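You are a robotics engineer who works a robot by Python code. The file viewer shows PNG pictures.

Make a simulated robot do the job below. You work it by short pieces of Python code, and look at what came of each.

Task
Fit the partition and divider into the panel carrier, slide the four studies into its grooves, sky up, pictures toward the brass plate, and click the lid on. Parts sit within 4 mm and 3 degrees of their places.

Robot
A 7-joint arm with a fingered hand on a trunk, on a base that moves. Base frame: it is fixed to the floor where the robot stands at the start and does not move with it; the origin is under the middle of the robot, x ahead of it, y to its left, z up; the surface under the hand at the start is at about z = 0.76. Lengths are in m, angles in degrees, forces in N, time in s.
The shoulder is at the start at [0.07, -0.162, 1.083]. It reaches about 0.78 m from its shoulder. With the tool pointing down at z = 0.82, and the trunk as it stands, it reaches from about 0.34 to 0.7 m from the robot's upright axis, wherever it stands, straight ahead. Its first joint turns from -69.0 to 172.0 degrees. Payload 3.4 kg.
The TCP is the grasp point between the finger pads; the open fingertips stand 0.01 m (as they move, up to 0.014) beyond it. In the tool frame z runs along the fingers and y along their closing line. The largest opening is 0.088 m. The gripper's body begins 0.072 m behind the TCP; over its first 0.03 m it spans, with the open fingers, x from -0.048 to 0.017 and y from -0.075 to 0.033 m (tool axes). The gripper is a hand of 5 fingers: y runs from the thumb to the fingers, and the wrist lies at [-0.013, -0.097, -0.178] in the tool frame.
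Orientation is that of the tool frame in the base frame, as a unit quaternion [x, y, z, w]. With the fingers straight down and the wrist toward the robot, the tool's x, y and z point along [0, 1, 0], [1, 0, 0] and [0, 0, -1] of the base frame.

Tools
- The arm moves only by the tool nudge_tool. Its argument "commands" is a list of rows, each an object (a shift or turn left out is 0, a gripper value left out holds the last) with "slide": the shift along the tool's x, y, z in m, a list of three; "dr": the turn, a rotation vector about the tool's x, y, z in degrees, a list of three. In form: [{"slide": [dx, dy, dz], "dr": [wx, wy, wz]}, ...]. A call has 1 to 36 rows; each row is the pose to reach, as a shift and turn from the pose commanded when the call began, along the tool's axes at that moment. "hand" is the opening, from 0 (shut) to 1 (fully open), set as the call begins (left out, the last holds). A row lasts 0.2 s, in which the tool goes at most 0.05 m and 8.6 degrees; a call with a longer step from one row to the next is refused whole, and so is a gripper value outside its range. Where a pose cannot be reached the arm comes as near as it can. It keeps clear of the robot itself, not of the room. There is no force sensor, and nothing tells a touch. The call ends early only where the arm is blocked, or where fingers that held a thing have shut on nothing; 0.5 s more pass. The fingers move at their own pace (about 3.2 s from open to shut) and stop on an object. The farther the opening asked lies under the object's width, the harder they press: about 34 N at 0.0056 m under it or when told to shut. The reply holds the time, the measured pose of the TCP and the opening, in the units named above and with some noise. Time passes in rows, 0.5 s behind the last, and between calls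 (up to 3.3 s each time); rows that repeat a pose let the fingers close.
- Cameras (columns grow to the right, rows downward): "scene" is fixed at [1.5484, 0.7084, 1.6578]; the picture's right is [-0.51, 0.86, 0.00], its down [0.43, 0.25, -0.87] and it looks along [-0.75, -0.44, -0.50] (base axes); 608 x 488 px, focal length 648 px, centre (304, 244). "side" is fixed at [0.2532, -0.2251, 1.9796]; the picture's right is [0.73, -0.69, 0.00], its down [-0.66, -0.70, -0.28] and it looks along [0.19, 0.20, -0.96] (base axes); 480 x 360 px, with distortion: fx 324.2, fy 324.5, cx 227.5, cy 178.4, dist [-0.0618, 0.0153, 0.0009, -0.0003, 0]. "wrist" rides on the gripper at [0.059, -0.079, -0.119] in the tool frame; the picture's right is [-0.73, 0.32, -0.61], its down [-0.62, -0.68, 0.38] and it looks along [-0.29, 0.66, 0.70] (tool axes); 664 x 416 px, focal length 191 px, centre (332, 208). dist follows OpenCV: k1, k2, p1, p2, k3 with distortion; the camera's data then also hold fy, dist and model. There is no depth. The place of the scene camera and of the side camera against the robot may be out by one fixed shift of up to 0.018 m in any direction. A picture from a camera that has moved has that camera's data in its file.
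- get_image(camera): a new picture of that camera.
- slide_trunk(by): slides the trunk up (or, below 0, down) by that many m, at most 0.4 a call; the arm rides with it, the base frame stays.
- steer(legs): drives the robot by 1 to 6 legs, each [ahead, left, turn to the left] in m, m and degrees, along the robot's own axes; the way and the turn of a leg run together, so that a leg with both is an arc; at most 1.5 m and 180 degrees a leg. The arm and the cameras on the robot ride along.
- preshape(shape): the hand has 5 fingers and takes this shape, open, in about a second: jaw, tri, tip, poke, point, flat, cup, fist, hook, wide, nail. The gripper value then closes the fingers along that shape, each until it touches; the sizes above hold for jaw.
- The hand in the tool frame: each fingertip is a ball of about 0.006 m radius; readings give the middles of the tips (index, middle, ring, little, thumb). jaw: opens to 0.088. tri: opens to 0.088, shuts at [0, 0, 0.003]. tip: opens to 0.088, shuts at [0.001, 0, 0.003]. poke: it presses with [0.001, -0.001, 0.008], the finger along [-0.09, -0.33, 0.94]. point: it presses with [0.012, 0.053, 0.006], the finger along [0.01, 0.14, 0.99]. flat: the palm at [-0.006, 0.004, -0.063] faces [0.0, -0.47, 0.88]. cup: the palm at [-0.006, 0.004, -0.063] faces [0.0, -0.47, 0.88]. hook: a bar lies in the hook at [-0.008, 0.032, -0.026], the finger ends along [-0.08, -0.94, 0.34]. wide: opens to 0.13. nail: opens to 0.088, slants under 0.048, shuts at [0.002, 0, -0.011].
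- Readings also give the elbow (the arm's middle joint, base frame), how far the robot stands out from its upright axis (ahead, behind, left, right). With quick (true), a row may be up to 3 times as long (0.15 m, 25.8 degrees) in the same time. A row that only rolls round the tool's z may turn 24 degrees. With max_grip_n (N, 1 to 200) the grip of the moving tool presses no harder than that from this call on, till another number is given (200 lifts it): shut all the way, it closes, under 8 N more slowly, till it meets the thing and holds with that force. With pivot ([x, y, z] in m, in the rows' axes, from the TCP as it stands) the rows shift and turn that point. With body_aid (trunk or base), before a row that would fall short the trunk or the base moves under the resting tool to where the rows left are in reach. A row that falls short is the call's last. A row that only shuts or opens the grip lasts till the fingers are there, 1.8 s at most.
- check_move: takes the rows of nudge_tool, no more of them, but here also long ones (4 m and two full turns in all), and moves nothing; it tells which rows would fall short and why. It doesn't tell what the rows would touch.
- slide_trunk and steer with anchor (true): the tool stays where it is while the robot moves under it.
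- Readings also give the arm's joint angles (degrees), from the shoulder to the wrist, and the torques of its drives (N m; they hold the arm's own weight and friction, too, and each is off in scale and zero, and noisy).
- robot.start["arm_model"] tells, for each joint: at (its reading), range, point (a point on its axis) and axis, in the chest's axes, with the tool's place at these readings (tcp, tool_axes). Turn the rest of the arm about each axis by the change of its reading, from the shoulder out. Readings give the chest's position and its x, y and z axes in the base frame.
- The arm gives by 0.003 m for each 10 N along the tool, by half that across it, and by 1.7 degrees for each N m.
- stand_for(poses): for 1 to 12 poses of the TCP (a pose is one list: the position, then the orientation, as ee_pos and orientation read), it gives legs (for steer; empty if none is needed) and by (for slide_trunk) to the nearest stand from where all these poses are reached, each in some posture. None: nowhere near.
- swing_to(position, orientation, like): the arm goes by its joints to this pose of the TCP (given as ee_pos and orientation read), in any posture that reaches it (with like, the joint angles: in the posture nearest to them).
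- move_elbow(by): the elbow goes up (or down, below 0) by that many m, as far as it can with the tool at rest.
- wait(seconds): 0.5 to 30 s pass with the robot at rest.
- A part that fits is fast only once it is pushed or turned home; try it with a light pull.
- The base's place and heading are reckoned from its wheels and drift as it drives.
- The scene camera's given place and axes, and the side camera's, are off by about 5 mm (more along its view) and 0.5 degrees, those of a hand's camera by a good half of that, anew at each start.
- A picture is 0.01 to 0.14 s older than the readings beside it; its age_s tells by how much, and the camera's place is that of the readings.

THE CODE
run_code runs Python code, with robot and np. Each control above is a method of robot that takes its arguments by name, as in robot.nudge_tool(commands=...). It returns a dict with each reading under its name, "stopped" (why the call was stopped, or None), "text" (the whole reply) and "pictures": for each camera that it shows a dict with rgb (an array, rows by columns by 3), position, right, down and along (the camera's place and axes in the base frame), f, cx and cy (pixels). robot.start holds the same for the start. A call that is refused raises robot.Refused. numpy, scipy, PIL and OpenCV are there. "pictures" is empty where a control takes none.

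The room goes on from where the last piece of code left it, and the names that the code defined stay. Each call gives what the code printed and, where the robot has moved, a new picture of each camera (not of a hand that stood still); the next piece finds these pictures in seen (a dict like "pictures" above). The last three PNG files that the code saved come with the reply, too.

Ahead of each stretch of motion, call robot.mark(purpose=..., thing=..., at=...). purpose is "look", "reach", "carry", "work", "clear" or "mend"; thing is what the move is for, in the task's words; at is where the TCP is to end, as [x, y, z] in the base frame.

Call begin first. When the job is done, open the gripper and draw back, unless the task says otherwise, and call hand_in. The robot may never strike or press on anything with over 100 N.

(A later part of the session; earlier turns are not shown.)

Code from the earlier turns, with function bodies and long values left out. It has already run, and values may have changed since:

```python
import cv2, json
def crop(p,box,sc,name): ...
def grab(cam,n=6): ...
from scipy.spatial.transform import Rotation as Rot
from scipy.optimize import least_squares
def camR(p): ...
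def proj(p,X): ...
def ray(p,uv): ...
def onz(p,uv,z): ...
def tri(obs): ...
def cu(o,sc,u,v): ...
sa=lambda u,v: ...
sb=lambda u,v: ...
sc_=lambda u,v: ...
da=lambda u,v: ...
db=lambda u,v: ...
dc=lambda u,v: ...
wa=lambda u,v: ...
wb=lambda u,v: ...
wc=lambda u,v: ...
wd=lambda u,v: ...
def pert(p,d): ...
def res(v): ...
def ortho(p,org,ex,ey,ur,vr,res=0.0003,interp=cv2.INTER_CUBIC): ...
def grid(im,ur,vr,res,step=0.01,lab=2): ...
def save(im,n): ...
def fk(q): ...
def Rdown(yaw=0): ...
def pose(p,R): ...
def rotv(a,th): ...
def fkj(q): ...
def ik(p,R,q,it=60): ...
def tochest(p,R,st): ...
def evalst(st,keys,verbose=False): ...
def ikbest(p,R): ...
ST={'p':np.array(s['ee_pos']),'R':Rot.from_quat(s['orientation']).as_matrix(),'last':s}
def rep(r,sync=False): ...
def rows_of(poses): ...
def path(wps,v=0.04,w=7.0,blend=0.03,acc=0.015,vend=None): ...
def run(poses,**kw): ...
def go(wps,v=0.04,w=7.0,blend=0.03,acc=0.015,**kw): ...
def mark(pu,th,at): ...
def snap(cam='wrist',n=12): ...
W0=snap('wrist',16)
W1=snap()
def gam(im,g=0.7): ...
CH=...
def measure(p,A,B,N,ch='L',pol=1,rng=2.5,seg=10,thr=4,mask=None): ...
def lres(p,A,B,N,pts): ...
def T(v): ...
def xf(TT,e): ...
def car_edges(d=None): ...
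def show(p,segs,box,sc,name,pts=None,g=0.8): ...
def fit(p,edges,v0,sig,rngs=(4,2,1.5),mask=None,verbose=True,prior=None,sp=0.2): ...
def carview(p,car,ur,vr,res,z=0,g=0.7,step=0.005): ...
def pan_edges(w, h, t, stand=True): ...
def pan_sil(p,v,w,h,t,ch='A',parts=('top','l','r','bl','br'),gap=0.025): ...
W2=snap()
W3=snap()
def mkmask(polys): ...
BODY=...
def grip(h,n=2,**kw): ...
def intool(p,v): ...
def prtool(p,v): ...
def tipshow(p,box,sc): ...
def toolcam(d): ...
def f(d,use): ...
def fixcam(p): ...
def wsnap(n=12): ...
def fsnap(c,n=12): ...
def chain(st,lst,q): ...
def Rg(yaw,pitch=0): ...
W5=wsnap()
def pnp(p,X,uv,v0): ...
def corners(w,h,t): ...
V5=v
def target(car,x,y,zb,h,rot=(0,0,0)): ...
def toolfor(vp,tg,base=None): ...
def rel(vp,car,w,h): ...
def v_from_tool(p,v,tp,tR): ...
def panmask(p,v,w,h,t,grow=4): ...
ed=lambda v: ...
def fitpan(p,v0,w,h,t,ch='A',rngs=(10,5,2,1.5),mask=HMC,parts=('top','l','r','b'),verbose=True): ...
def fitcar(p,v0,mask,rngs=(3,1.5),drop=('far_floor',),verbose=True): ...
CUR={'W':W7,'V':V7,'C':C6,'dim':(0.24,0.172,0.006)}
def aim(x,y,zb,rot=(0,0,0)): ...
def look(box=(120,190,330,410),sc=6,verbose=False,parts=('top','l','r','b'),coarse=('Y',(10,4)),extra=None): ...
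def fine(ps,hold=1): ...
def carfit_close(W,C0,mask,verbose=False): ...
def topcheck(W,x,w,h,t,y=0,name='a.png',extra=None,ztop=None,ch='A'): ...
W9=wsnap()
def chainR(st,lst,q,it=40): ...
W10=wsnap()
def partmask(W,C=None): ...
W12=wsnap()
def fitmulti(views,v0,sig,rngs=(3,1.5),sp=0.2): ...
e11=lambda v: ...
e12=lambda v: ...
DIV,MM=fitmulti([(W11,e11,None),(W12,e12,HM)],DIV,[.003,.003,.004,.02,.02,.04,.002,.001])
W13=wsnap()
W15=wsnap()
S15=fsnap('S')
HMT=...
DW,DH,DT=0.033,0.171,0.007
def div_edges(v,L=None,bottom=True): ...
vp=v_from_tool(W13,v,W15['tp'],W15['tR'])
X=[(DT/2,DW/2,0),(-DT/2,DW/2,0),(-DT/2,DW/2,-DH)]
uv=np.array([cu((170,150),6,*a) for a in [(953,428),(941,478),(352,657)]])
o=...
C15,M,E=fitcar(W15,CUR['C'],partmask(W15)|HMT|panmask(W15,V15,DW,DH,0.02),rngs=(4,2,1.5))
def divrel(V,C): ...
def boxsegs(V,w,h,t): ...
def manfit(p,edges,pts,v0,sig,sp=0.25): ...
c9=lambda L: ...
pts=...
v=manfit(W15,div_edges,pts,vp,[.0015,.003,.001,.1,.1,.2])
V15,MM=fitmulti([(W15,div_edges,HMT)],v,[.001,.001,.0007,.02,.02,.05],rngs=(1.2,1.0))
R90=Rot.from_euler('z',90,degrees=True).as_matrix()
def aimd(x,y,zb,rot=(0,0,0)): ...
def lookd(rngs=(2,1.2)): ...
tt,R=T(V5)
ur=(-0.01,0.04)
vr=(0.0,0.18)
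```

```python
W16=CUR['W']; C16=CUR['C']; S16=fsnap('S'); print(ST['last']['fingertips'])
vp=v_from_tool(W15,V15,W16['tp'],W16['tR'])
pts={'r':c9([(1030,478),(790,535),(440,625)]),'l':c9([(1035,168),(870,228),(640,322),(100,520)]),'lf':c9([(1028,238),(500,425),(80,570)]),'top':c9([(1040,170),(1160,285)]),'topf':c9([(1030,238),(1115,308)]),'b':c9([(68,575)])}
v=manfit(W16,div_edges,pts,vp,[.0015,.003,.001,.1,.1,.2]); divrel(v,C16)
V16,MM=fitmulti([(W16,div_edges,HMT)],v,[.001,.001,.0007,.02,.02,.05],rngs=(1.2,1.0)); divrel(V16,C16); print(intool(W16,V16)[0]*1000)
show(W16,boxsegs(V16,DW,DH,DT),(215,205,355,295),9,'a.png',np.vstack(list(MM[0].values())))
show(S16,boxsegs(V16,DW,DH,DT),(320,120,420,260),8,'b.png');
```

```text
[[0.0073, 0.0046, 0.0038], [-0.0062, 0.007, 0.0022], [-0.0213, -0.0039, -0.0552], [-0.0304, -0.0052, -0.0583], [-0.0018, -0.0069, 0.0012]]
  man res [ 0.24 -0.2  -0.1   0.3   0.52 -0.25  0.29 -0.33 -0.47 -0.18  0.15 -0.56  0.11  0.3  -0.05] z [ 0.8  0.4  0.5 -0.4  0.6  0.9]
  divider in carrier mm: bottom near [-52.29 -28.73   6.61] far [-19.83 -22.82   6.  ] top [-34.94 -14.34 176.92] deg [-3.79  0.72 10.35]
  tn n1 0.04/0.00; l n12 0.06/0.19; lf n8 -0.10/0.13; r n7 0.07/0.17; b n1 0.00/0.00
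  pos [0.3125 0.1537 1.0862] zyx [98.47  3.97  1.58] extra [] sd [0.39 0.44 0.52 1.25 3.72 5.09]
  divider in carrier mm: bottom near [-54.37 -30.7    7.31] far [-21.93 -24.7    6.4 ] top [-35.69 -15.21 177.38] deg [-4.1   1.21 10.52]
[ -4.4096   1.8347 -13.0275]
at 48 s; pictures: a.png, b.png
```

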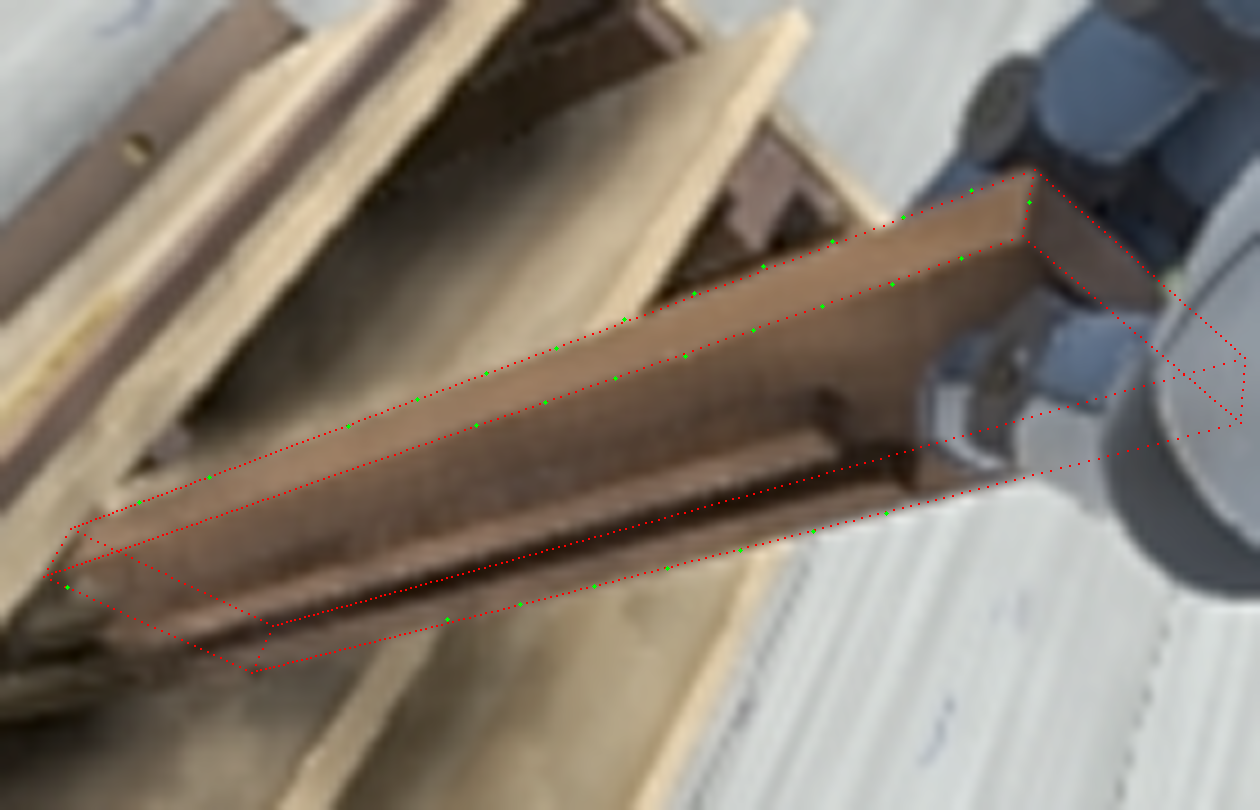

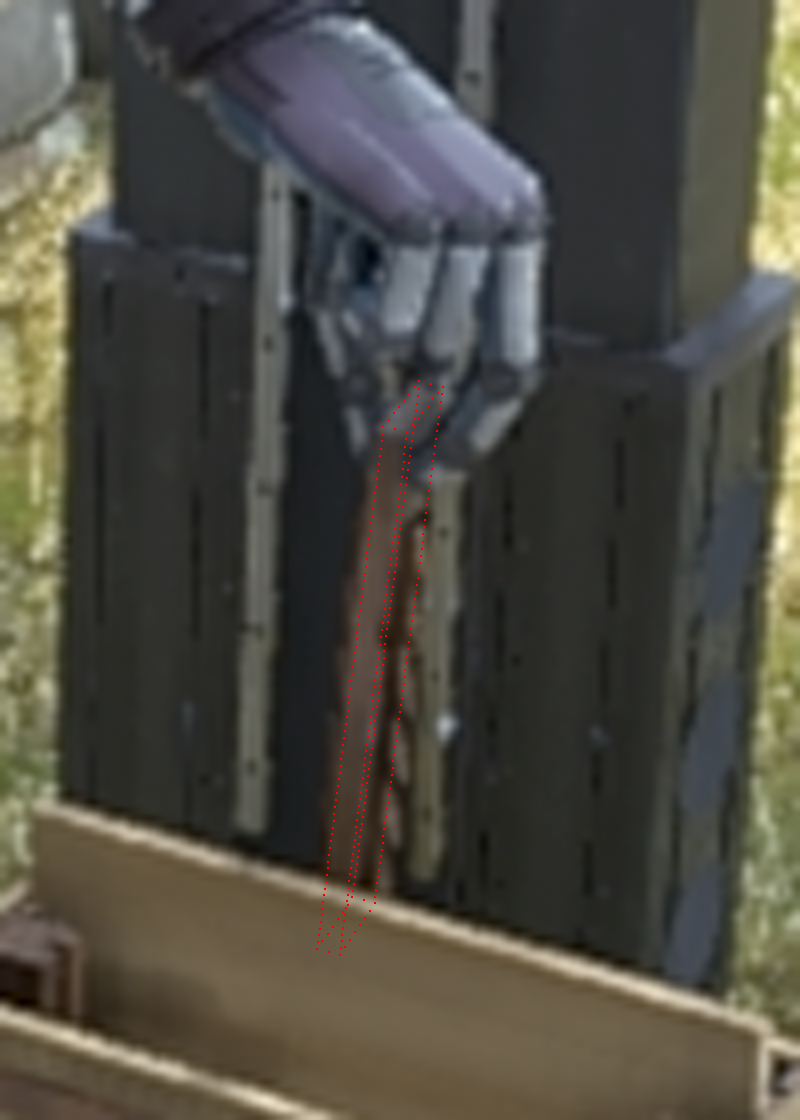

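```python
CUR.update(V=V16)
r=rep(robot.wait(seconds=1.0)); print(r['fingertips']); lookd()
```

```text
t 49.3 stop None pos [0.3109 0.154  1.0723] err [ 0.4287  0.7812 -0.9794] rerr [-0.19  0.13 -0.18] w 0.0006
   q [94.8, 0.1, -110.7, 105.4, -123.9, 34.9, -147.4] tq [11.59, 0.25, 5.35, -0.25, -0.22, -0.36, 0.04] base [-0.0592, -0.057, 0.1] chest [-0.0563, -0.0612, 1.3216]
[[0.0073, 0.0046, 0.0038], [-0.0062, 0.007, 0.0022], [-0.0213, -0.0039, -0.0552], [-0.0304, -0.0052, -0.0583], [-0.0018, -0.0069, 0.0012]]
  tn n1 0.03/0.00; l n11 0.05/0.20; lf n8 -0.08/0.10; r n6 0.05/0.04; b n1 -0.04/0.00
  pos [0.3123 0.1538 1.0865] zyx [98.29  3.89  1.5 ] extra [] sd [0.19 0.23 0.24 1.29 2.71 4.21]
  car [0.3486 0.1676 0.9089] [ 0.08  0.09 -2.12]
  divider in carrier mm: bottom near [-54.42 -30.46   7.34] far [-21.98 -24.45   6.48] top [-36.03 -14.75 177.43] deg [-4.18  1.12 10.54]
  divider in carrier mm: bottom near [-54.34 -30.26   7.4 ] far [-21.89 -24.36   6.58] top [-36.07 -14.84 177.53] deg [-4.11  1.06 10.34]
at 49 s; pictures: scene, wrist, side, a.png, b.png
```

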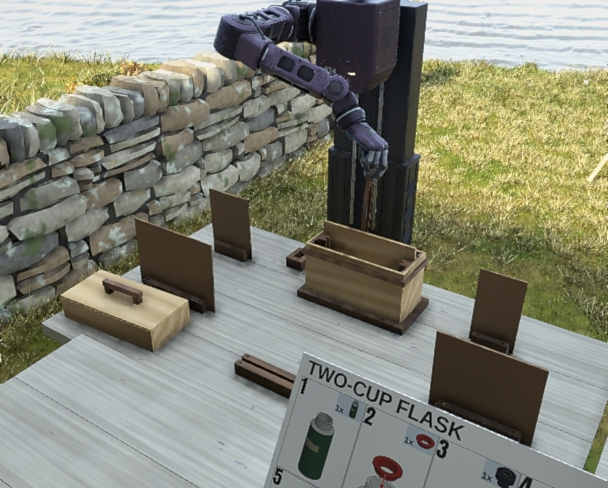

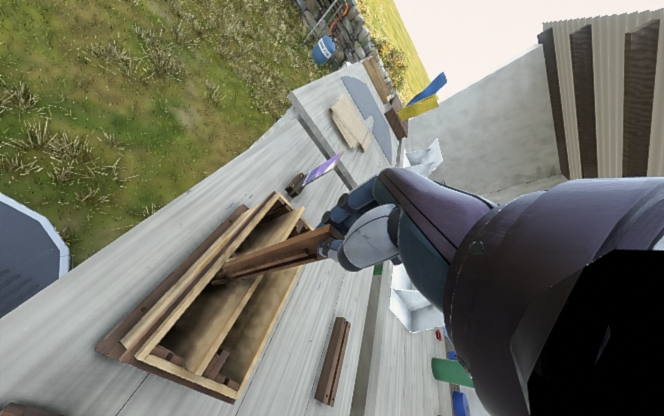

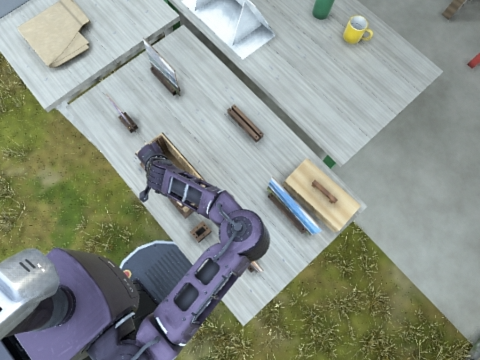

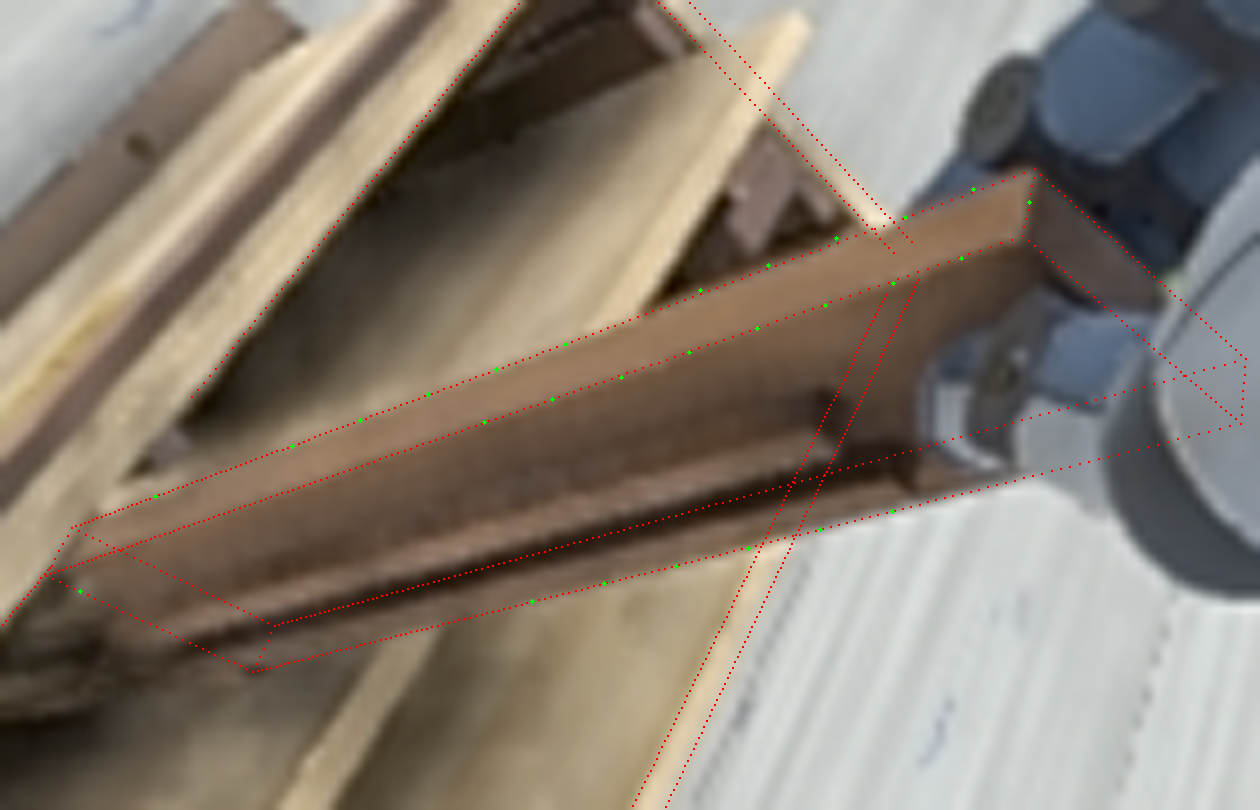

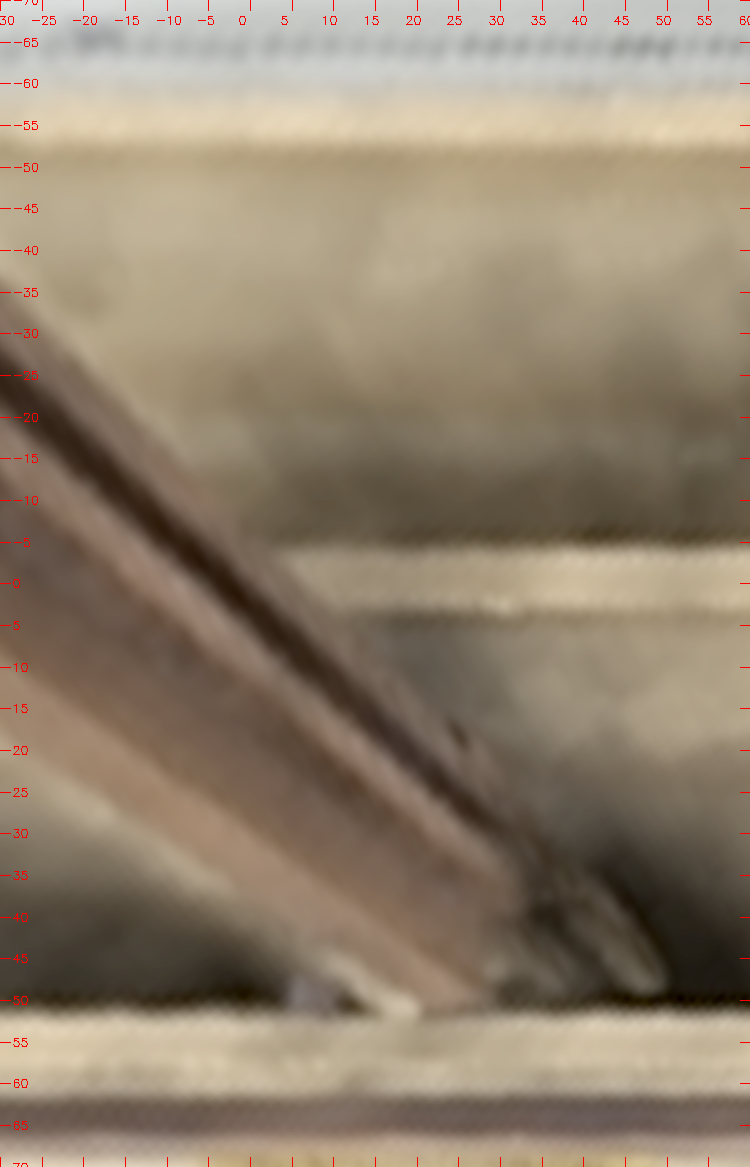

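```python
r=fine(aimd(-0.0362,-0.0152,0.006),hold=2); print(r['fingertips']); lookd(rngs=(2.5,1.2))
```

```text
t 52.0 stop None pos [0.3113 0.155  1.0713] err [ 0.9369  0.6492 -1.3813] rerr [-0.07 -0.38  0.11] w 0.0005
   q [87.6, 1.9, -106.0, 110.2, -140.7, 47.1, -132.2] tq [10.88, -0.84, 5.18, 0.26, -0.33, -0.32, -0.06] base [-0.0592, -0.057, 0.1] chest [-0.0564, -0.0613, 1.3216]
[[0.0073, 0.0046, 0.0038], [-0.0062, 0.007, 0.0022], [-0.0213, -0.0039, -0.0552], [-0.0304, -0.0052, -0.0583], [-0.0003, -0.007, 0.0016]]
  top n1 -0.04/0.00; tn n1 -0.16/0.00; l n11 0.15/0.28; lf n8 -0.05/0.05; r n7 0.04/0.08; b n1 -0.07/0.00
  pos [0.3118 0.154  1.085 ] zyx [85.2  -1.53  0.35] extra [] sd [0.23 0.21 0.22 1.55 2.69 4.43]
  car [0.3493 0.1678 0.9081] [ 0.02  0.06 -2.11]
  divider in carrier mm: bottom near [-51.75 -14.17   6.06] far [-18.75 -14.01   6.35] top [-36.74 -14.62 177.2 ] deg [ 0.18 -0.5   0.26]
  divider in carrier mm: bottom near [-54.34  -9.73   6.02] far [-21.38 -11.27   5.86] top [-37.23 -15.05 176.88] deg [ 1.52  0.25 -2.69]
at 52 s; pictures: scene, wrist, side, a.png, b.png
```

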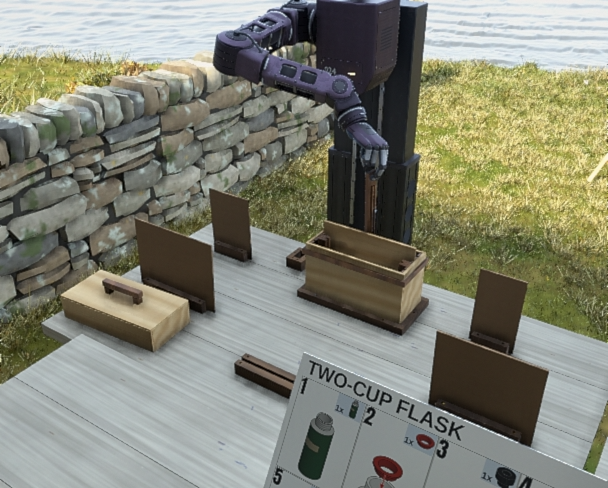

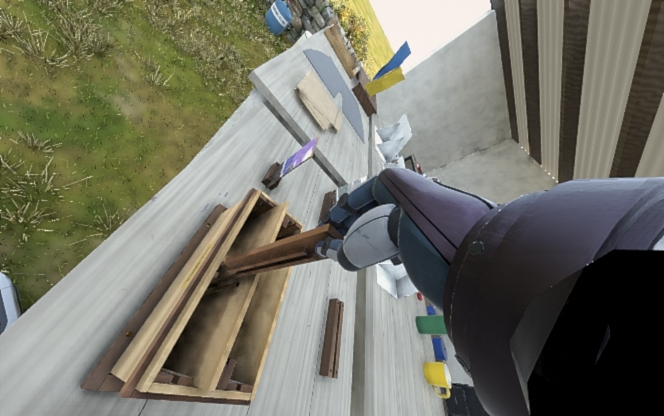

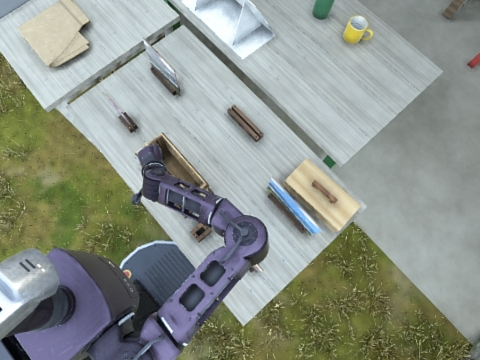

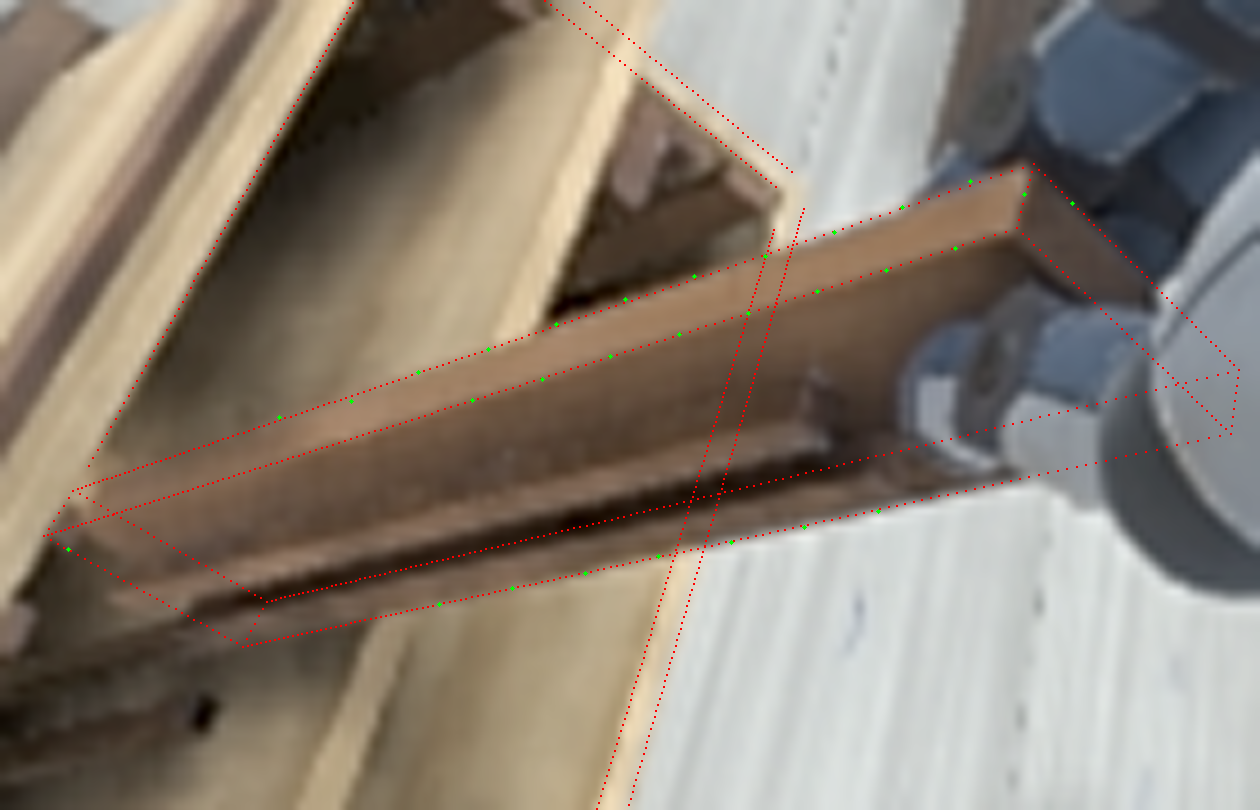

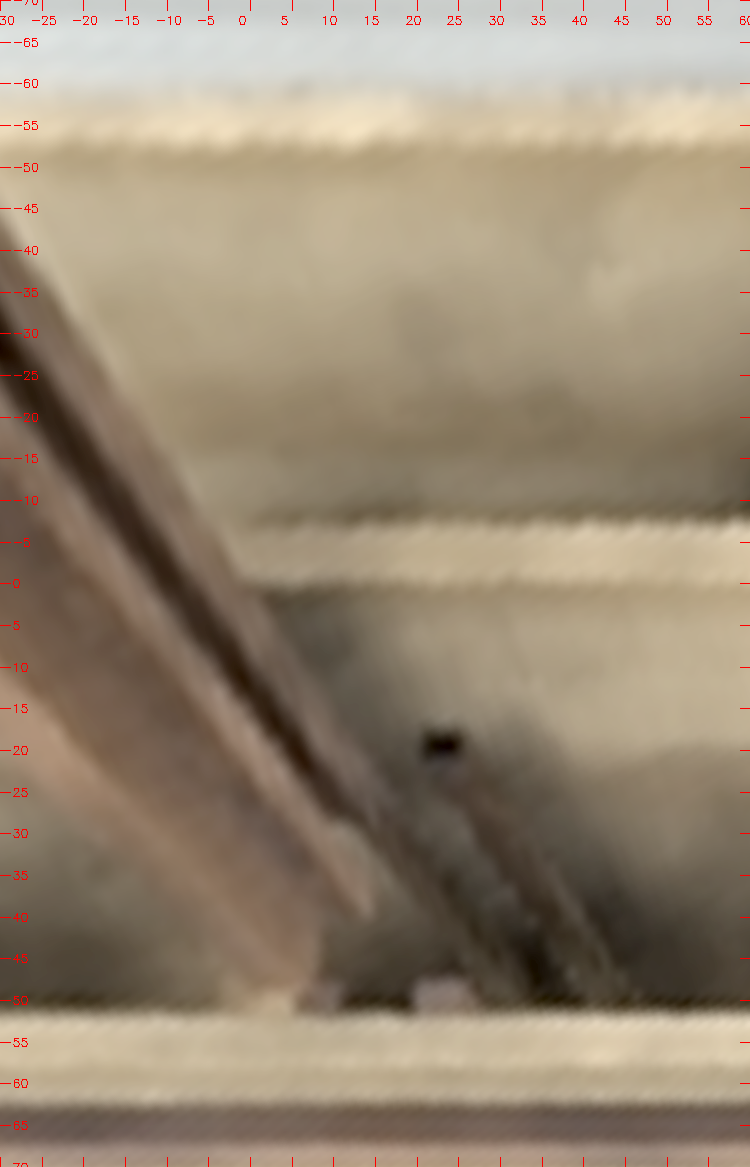

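```python
W17=CUR['W'];C17=CUR['C']
# table height by photometric agreement of two hand pictures taken from one stand
def tablez(A,B,box,zs):
    out=[]
    for z in zs:
        a,b=[ortho(dict(p,rgb=p['flt']),[0,0,z],[1,0,0],[0,1,0],box[0],box[1],0.001).mean(2) for p in (A,B)]
        a,b=[cv2.GaussianBlur(x,(0,0),1)-cv2.GaussianBlur(x,(0,0),6) for x in (a,b)]
        out.append(np.corrcoef(a.ravel(),b.ravel())[0,1])
    return zs[int(np.argmax(out))],round(max(out),2)
zs=np.arange(0.752,0.775,0.0005)
print(tablez(W0,W1,((0.48,0.66),(0.12,0.33)),zs),tablez(W10,W9,((0.21,0.26),(0.15,0.3)),zs),tablez(W2,W3,((0.58,0.68),(0.15,0.3)),zs))
im=show(S15,[],(352,215,382,237),24,None,g=0.55); im2=show(S15,boxsegs(V15,DW,DH,DT),(352,215,382,237),24,None,g=0.55)
im3=show(S15,[],(358,148,388,170),24,None,g=0.55); im4=show(S15,boxsegs(V15,DW,DH,DT),(358,148,388,170),24,None,g=0.55)
save(np.vstack([np.hstack([im3,im4]),np.hstack([im,im2])]),'a.png')
ur=(-0.03,0.03);vr=(-0.01,0.19)
ims=[]
for W,V in ((W12,DIV),(W13,DIV),(W15,V15),(W17,CUR['V'])):
    tt,R=T(V); ims.append(grid(gam(ortho(W,tt+R[:,0]*(-0.0035),-R[:,1],-R[:,2],ur,vr,0.0002)),ur,vr,0.0002,0.005,2))
save(np.hstack(ims),'b.png')
```

```text
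(np.float64(0.7664999999999984), np.float64(0.9)) (np.float64(0.7574999999999994), np.float64(0.93)) (np.float64(0.760999999999999), np.float64(0.92))
at 52 s; pictures: a.png, b.png
```

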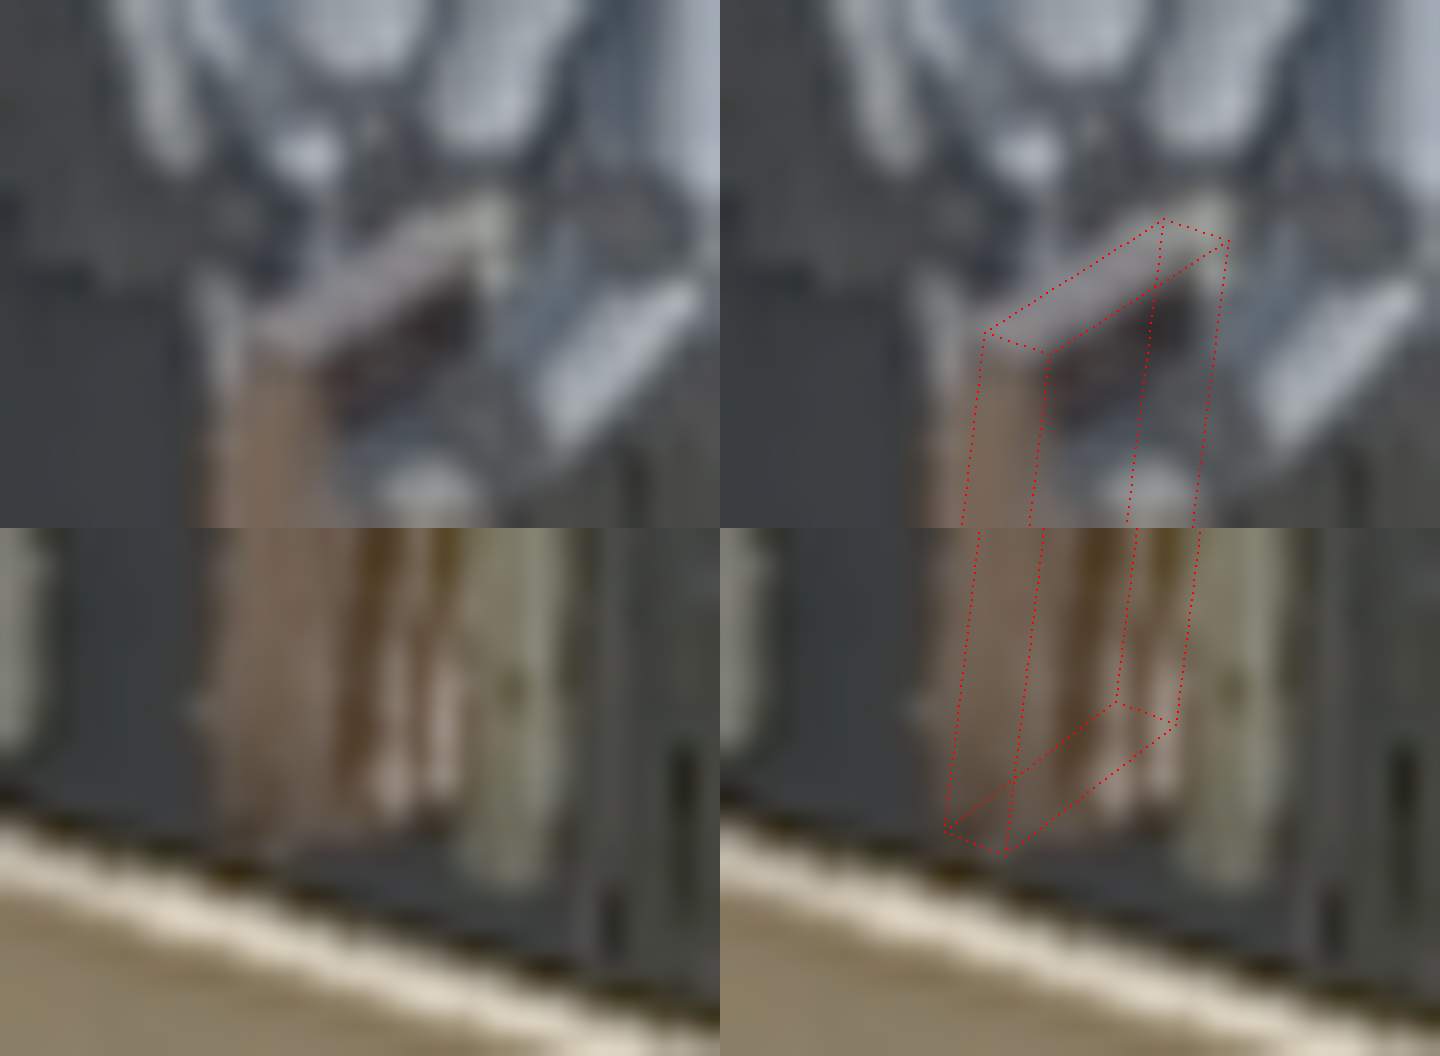

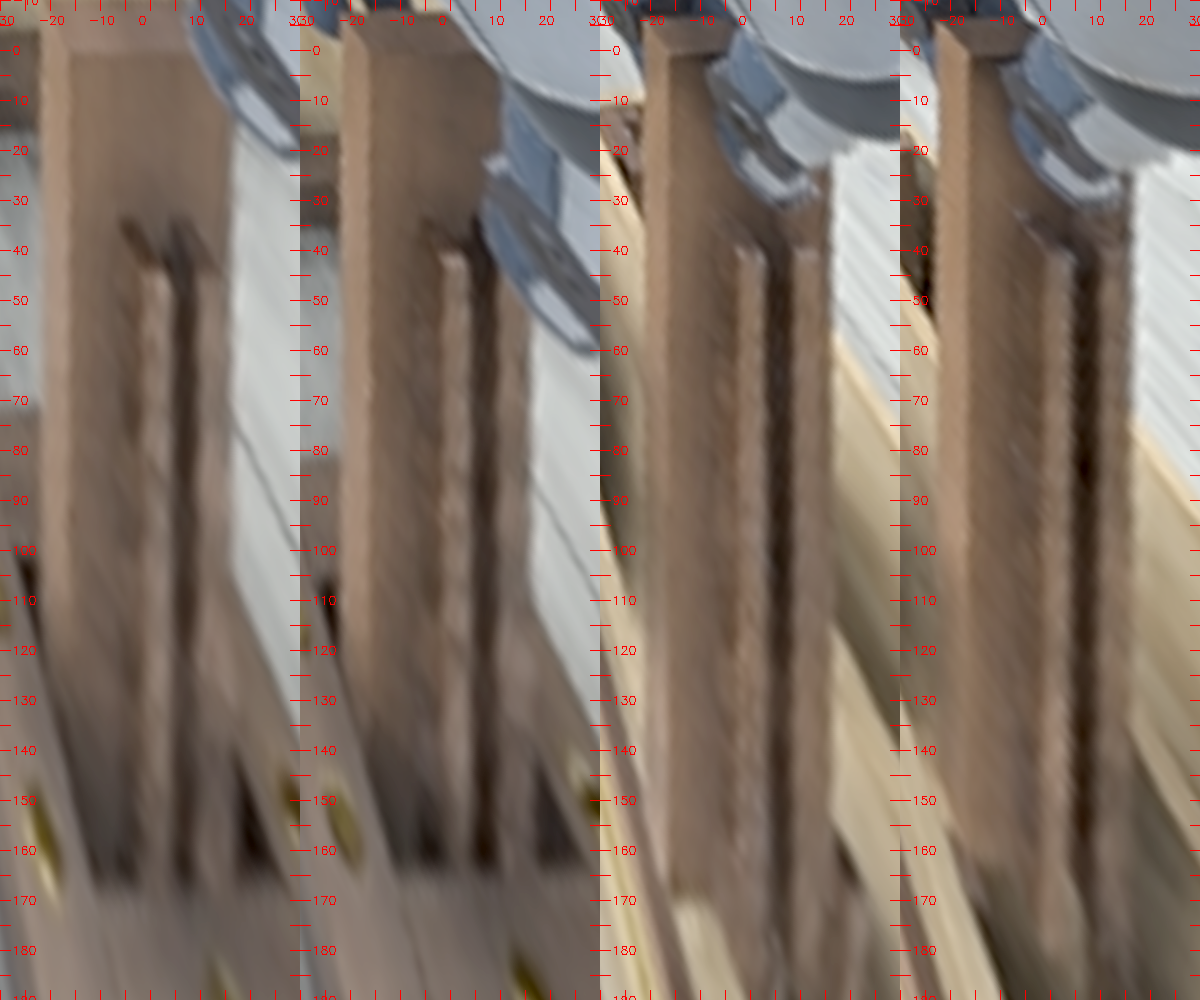

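```python
CH['RG']=np.array([2.,-2,0])+0.3*CH['L']; DH=0.1715
_de=div_edges
def div_edges(v,L=None,bottom=True):
    e=_de(v,L,False)
    if bottom: e['b']=((-DT/2,DW/2-.001,-DH),(-DT/2,DW/2-.008,-DH),(0,0,-1),'RG',-1)
    return e
def fitdiv(W,vp,rngs=(2.5,1.2)):
    V,MM=fitmulti([(W,lambda v:div_edges(v,bottom=False),HMT)],vp,[.0004,.0004,.0003,.01,.005,.03],rngs=rngs)
    pts=dict(MM[0]); e=div_edges(V)['b']; m=measure(W,*xf(T(V),e),e[3],e[4],4,thr=2)
    if len(m): pts['b']=m
    V=manfit(W,div_edges,pts,vp,[.0005,.0005,.0003,.03,.01,.06]); return V,pts
vp=v_from_tool(W15,V15,W17['tp'],W17['tR']); vp[3:6]=CUR['V'][3:6]
V17,pts=fitdiv(W17,vp); divrel(V17,C17); CUR['V']=V17
def divshow(W,V,C,pts):
    show(W,boxsegs(V,DW,DH,DT),(205,205,355,295),8,'a.png',np.vstack(list(pts.values())))
    zb=(T(V)[1]@[0,0,-DH]+V[:3]-C[:3])[2]
    save(np.hstack([carview(W,C,(-0.01,0.04),(0.0,0.065),0.00008,z,g=0.6) for z in (-0.002,zb)]),'b.png')
divshow(W17,V17,C17,pts)
```

```text
top n1 0.21/0.00; tn n1 -0.01/0.00; l n10 0.16/0.19; lf n7 -0.11/0.05; r n7 0.02/0.07
  pos [0.3121 0.1542 1.0845] zyx [84.84 -1.5   0.47] extra [] sd [0.23 0.2  0.22 1.55 4.65 5.57]
  man res [ 0.13 -0.01  0.44  0.21 -0.04 -0.11  0.29  0.42  0.25 -0.04  0.05  0.23 -0.22 -0.26 -0.17 -0.23 -0.13 -0.26 -0.23 -0.01  0.04  0.03 -0.05  0.11  0.17  0.19
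 -0.26] z [ 1.  -0.   0.9  0.1 -2.3 -0.4]
  divider in carrier mm: bottom near [-51.24  -6.3    4.93] far [-18.33  -8.67   5.15] top [-36.47 -14.89 176.37] deg [ 2.49 -0.47 -4.12]
at 52 s; pictures: a.png, b.png
```

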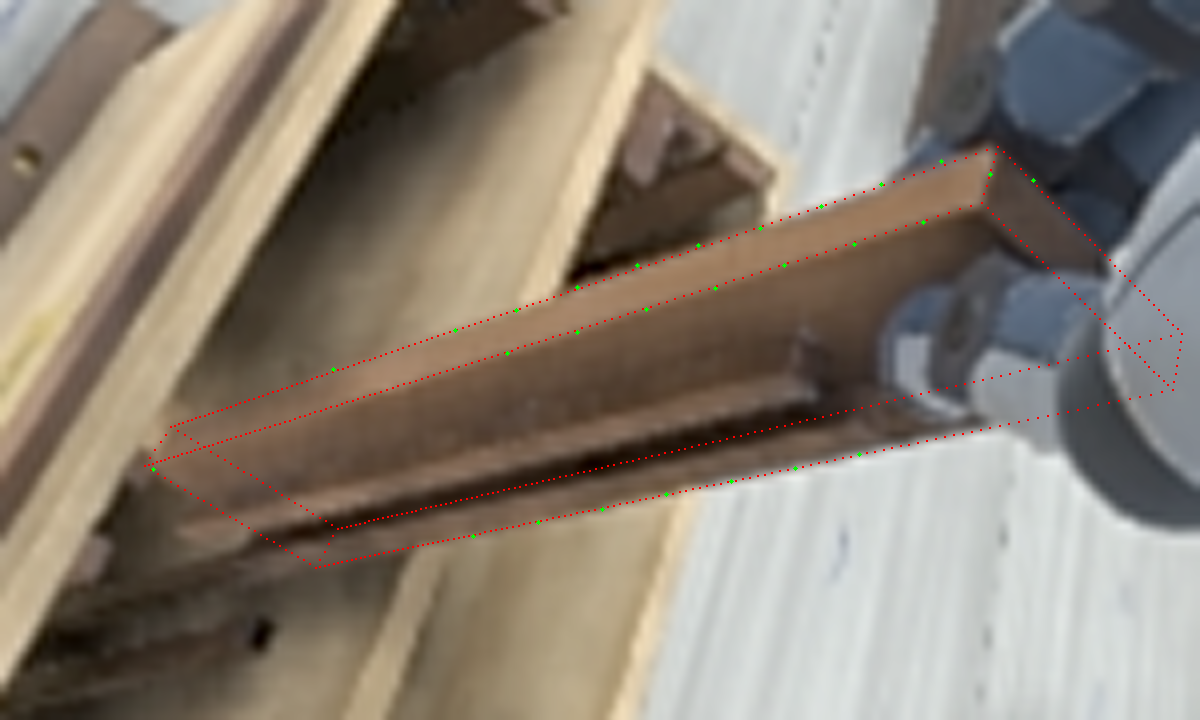

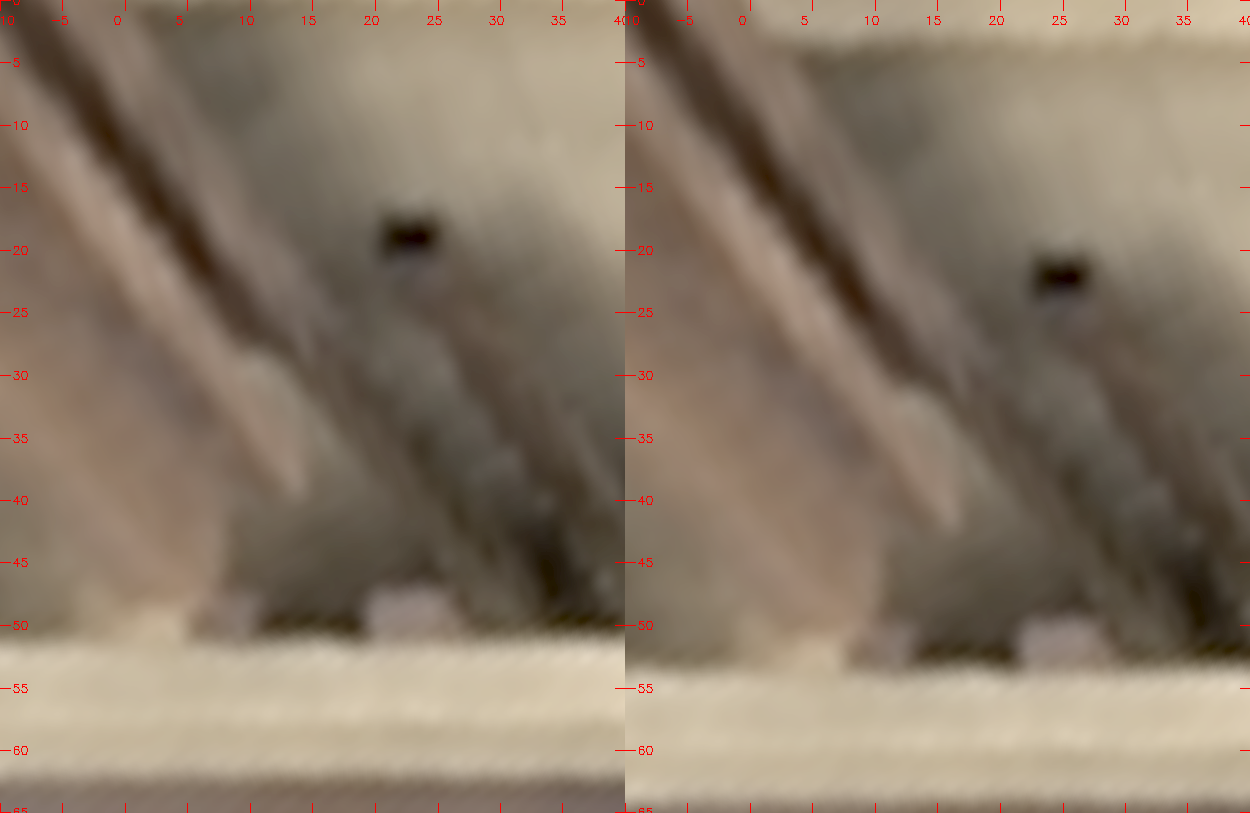

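```python
def lookd(rngs=(2.5,1.2)):
    W=wsnap(16); vp=v_from_tool(CUR['W'],CUR['V'],W['tp'],W['tR'])
    V,pts=fitdiv(W,vp,rngs)
    C,M,E=fitcar(W,CUR['C'],partmask(W)|HMT|panmask(W,V,DW,DH,0.02),rngs=(3,1.5),verbose=False); print('  car',C[:3],np.degrees(C[3:]).round(2))
    divrel(vp,C);divrel(V,C); divshow(W,V,C,pts)
    CUR.update(W=W,V=V,C=np.r_[C[:3],0,0,C[5]])
r=fine(aimd(-0.0351,-0.0150,0.002,rot=(0.5,-0.4,0)),hold=2); print(r['fingertips']); lookd()
```

```text
t 53.4 stop None pos [0.3103 0.1528 1.0704] err [-0.1571  0.6128  0.5884] rerr [ 0.14 -0.22 -0.12] w 0.0005
   q [90.0, 1.4, -107.8, 108.6, -135.6, 42.9, -137.3] tq [11.22, 0.24, 5.48, 0.16, -0.36, -0.27, 0.05] base [-0.0592, -0.057, 0.1] chest [-0.0563, -0.0613, 1.3216]
[[0.0087, 0.0058, 0.0031], [-0.0062, 0.007, 0.0022], [-0.0213, -0.0039, -0.0552], [-0.0304, -0.0052, -0.0583], [-0.0003, -0.007, 0.0016]]
  top n1 0.06/0.00; tn n1 -0.12/0.00; l n10 0.12/0.31; lf n7 -0.07/0.12; r n6 0.03/0.07
  pos [0.3116 0.1521 1.0827] zyx [87.49 -0.86  0.21] extra [] sd [0.22 0.21 0.22 1.4  4.7  5.61]
  man res [ 0.01 -0.14  0.26  0.18  0.28  0.59  0.33  0.04  0.05 -0.66  0.13  0.19 -0.4  -0.21 -0.12 -0.22 -0.11 -0.02 -0.1   0.06  0.04  0.05  0.    0.11  0.18 -0.21] z [-0.4 -0.6 -0.2  0.4 -2.1 -0.3]
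  car [0.3486 0.1678 0.9092] [ 0.07  0.08 -2.09]
  divider in carrier mm: bottom near [-51.64 -15.25   2.  ] far [-18.64 -15.37   2.22] top [-36.27 -16.55 173.6 ] deg [ 0.42 -0.38 -0.22]
  divider in carrier mm: bottom near [-51.03 -11.46   1.94] far [-18.04 -12.15   2.29] top [-36.47 -16.84 173.53] deg [ 1.69 -0.63 -1.18]
at 53 s; pictures: scene, wrist, side, a.png, b.png
```

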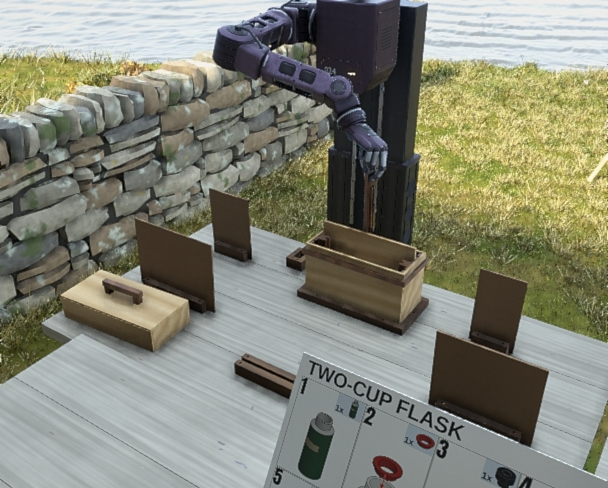

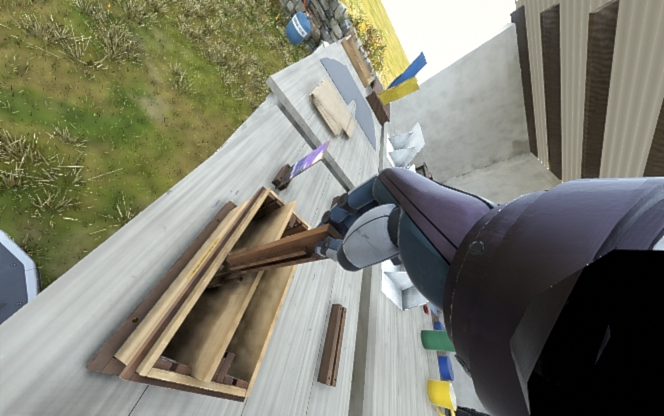

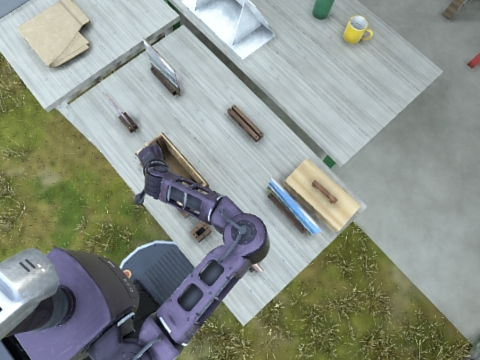

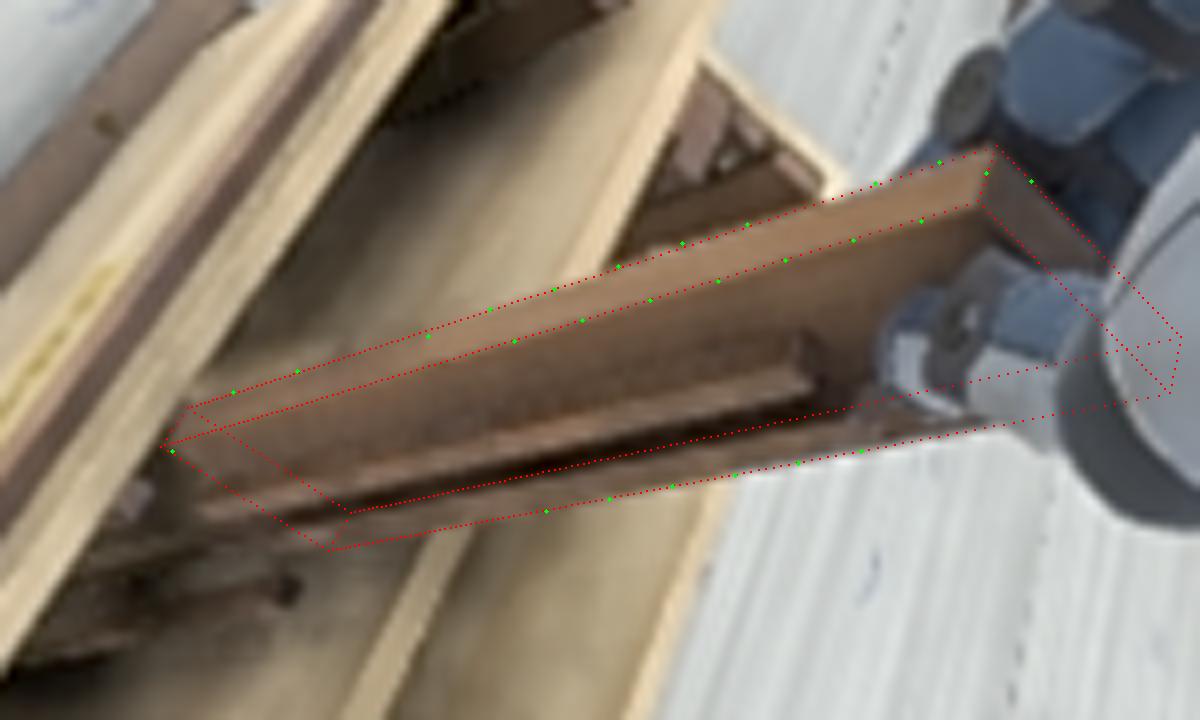

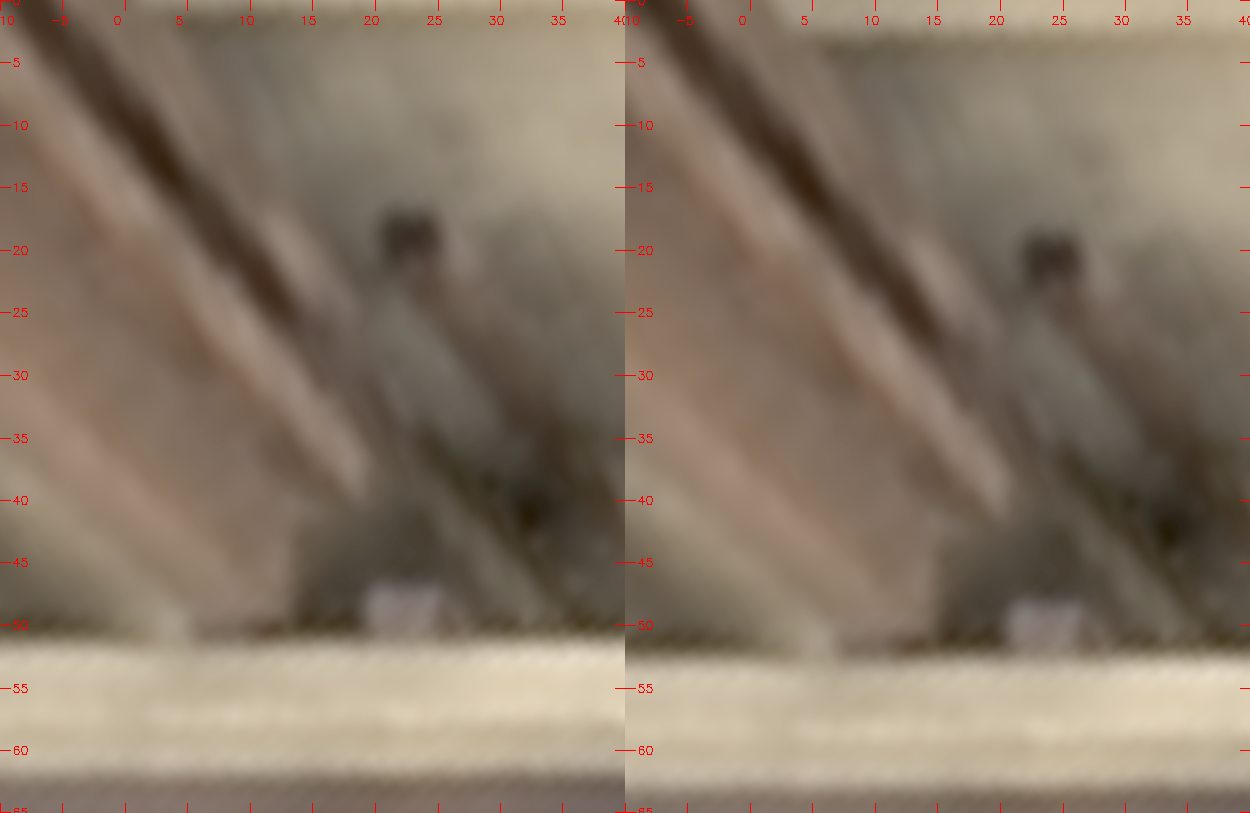

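```python
r=fine(aimd(-0.0348,-0.0151,-0.0005,rot=(1.0,-0.6,-0.4)),hold=2); print(r['fingertips']); lookd()
```

```text
t 54.5 stop None pos [0.3092 0.1522 1.0674] err [-0.8434  1.2245  0.1849] rerr [ 0.12 -0.19 -0.06] w 0.0005
   q [90.4, 1.2, -108.4, 108.3, -134.7, 42.2, -138.3] tq [11.58, 0.43, 5.29, 0.21, -0.36, -0.33, -0.01] base [-0.0592, -0.057, 0.1] chest [-0.0563, -0.0613, 1.3216]
[[0.0087, 0.0058, 0.0031], [-0.0062, 0.007, 0.0022], [-0.0213, -0.0039, -0.0552], [-0.0304, -0.0052, -0.0583], [-0.0003, -0.007, 0.0016]]
  top n1 0.12/0.00; tn n1 -0.09/0.00; l n11 0.10/0.13; lf n7 -0.13/0.08; r n5 0.04/0.08
  pos [0.3107 0.1509 1.0799] zyx [87.68 -0.97 -0.3 ] extra [] sd [0.22 0.21 0.22 1.4  4.73 5.85]
  man res [ 0.09 -0.1   0.29  0.01  0.4   0.24  0.36  0.22  0.04  0.04  0.02  0.07  0.1  -0.36 -0.26 -0.19 -0.15 -0.19 -0.11 -0.2  -0.01  0.04  0.1   0.08  0.33 -0.16] z [-0.3 -0.5  0.2  0.1 -0.9 -0.1]
  car [0.3479 0.1681 0.909 ] [ 0.1   0.14 -2.12]
  divider in carrier mm: bottom near [-51.26 -15.02  -0.86] far [-18.26 -15.27  -0.5 ] top [-36.68 -17.98 170.78] deg [ 0.95 -0.64 -0.43]
  divider in carrier mm: bottom near [-50.8  -13.92  -0.83] far [-17.8  -14.31  -0.35] top [-36.84 -18.22 170.85] deg [ 1.37 -0.84 -0.67]
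at 55 s; pictures: scene, wrist, side, a.png, b.png
```

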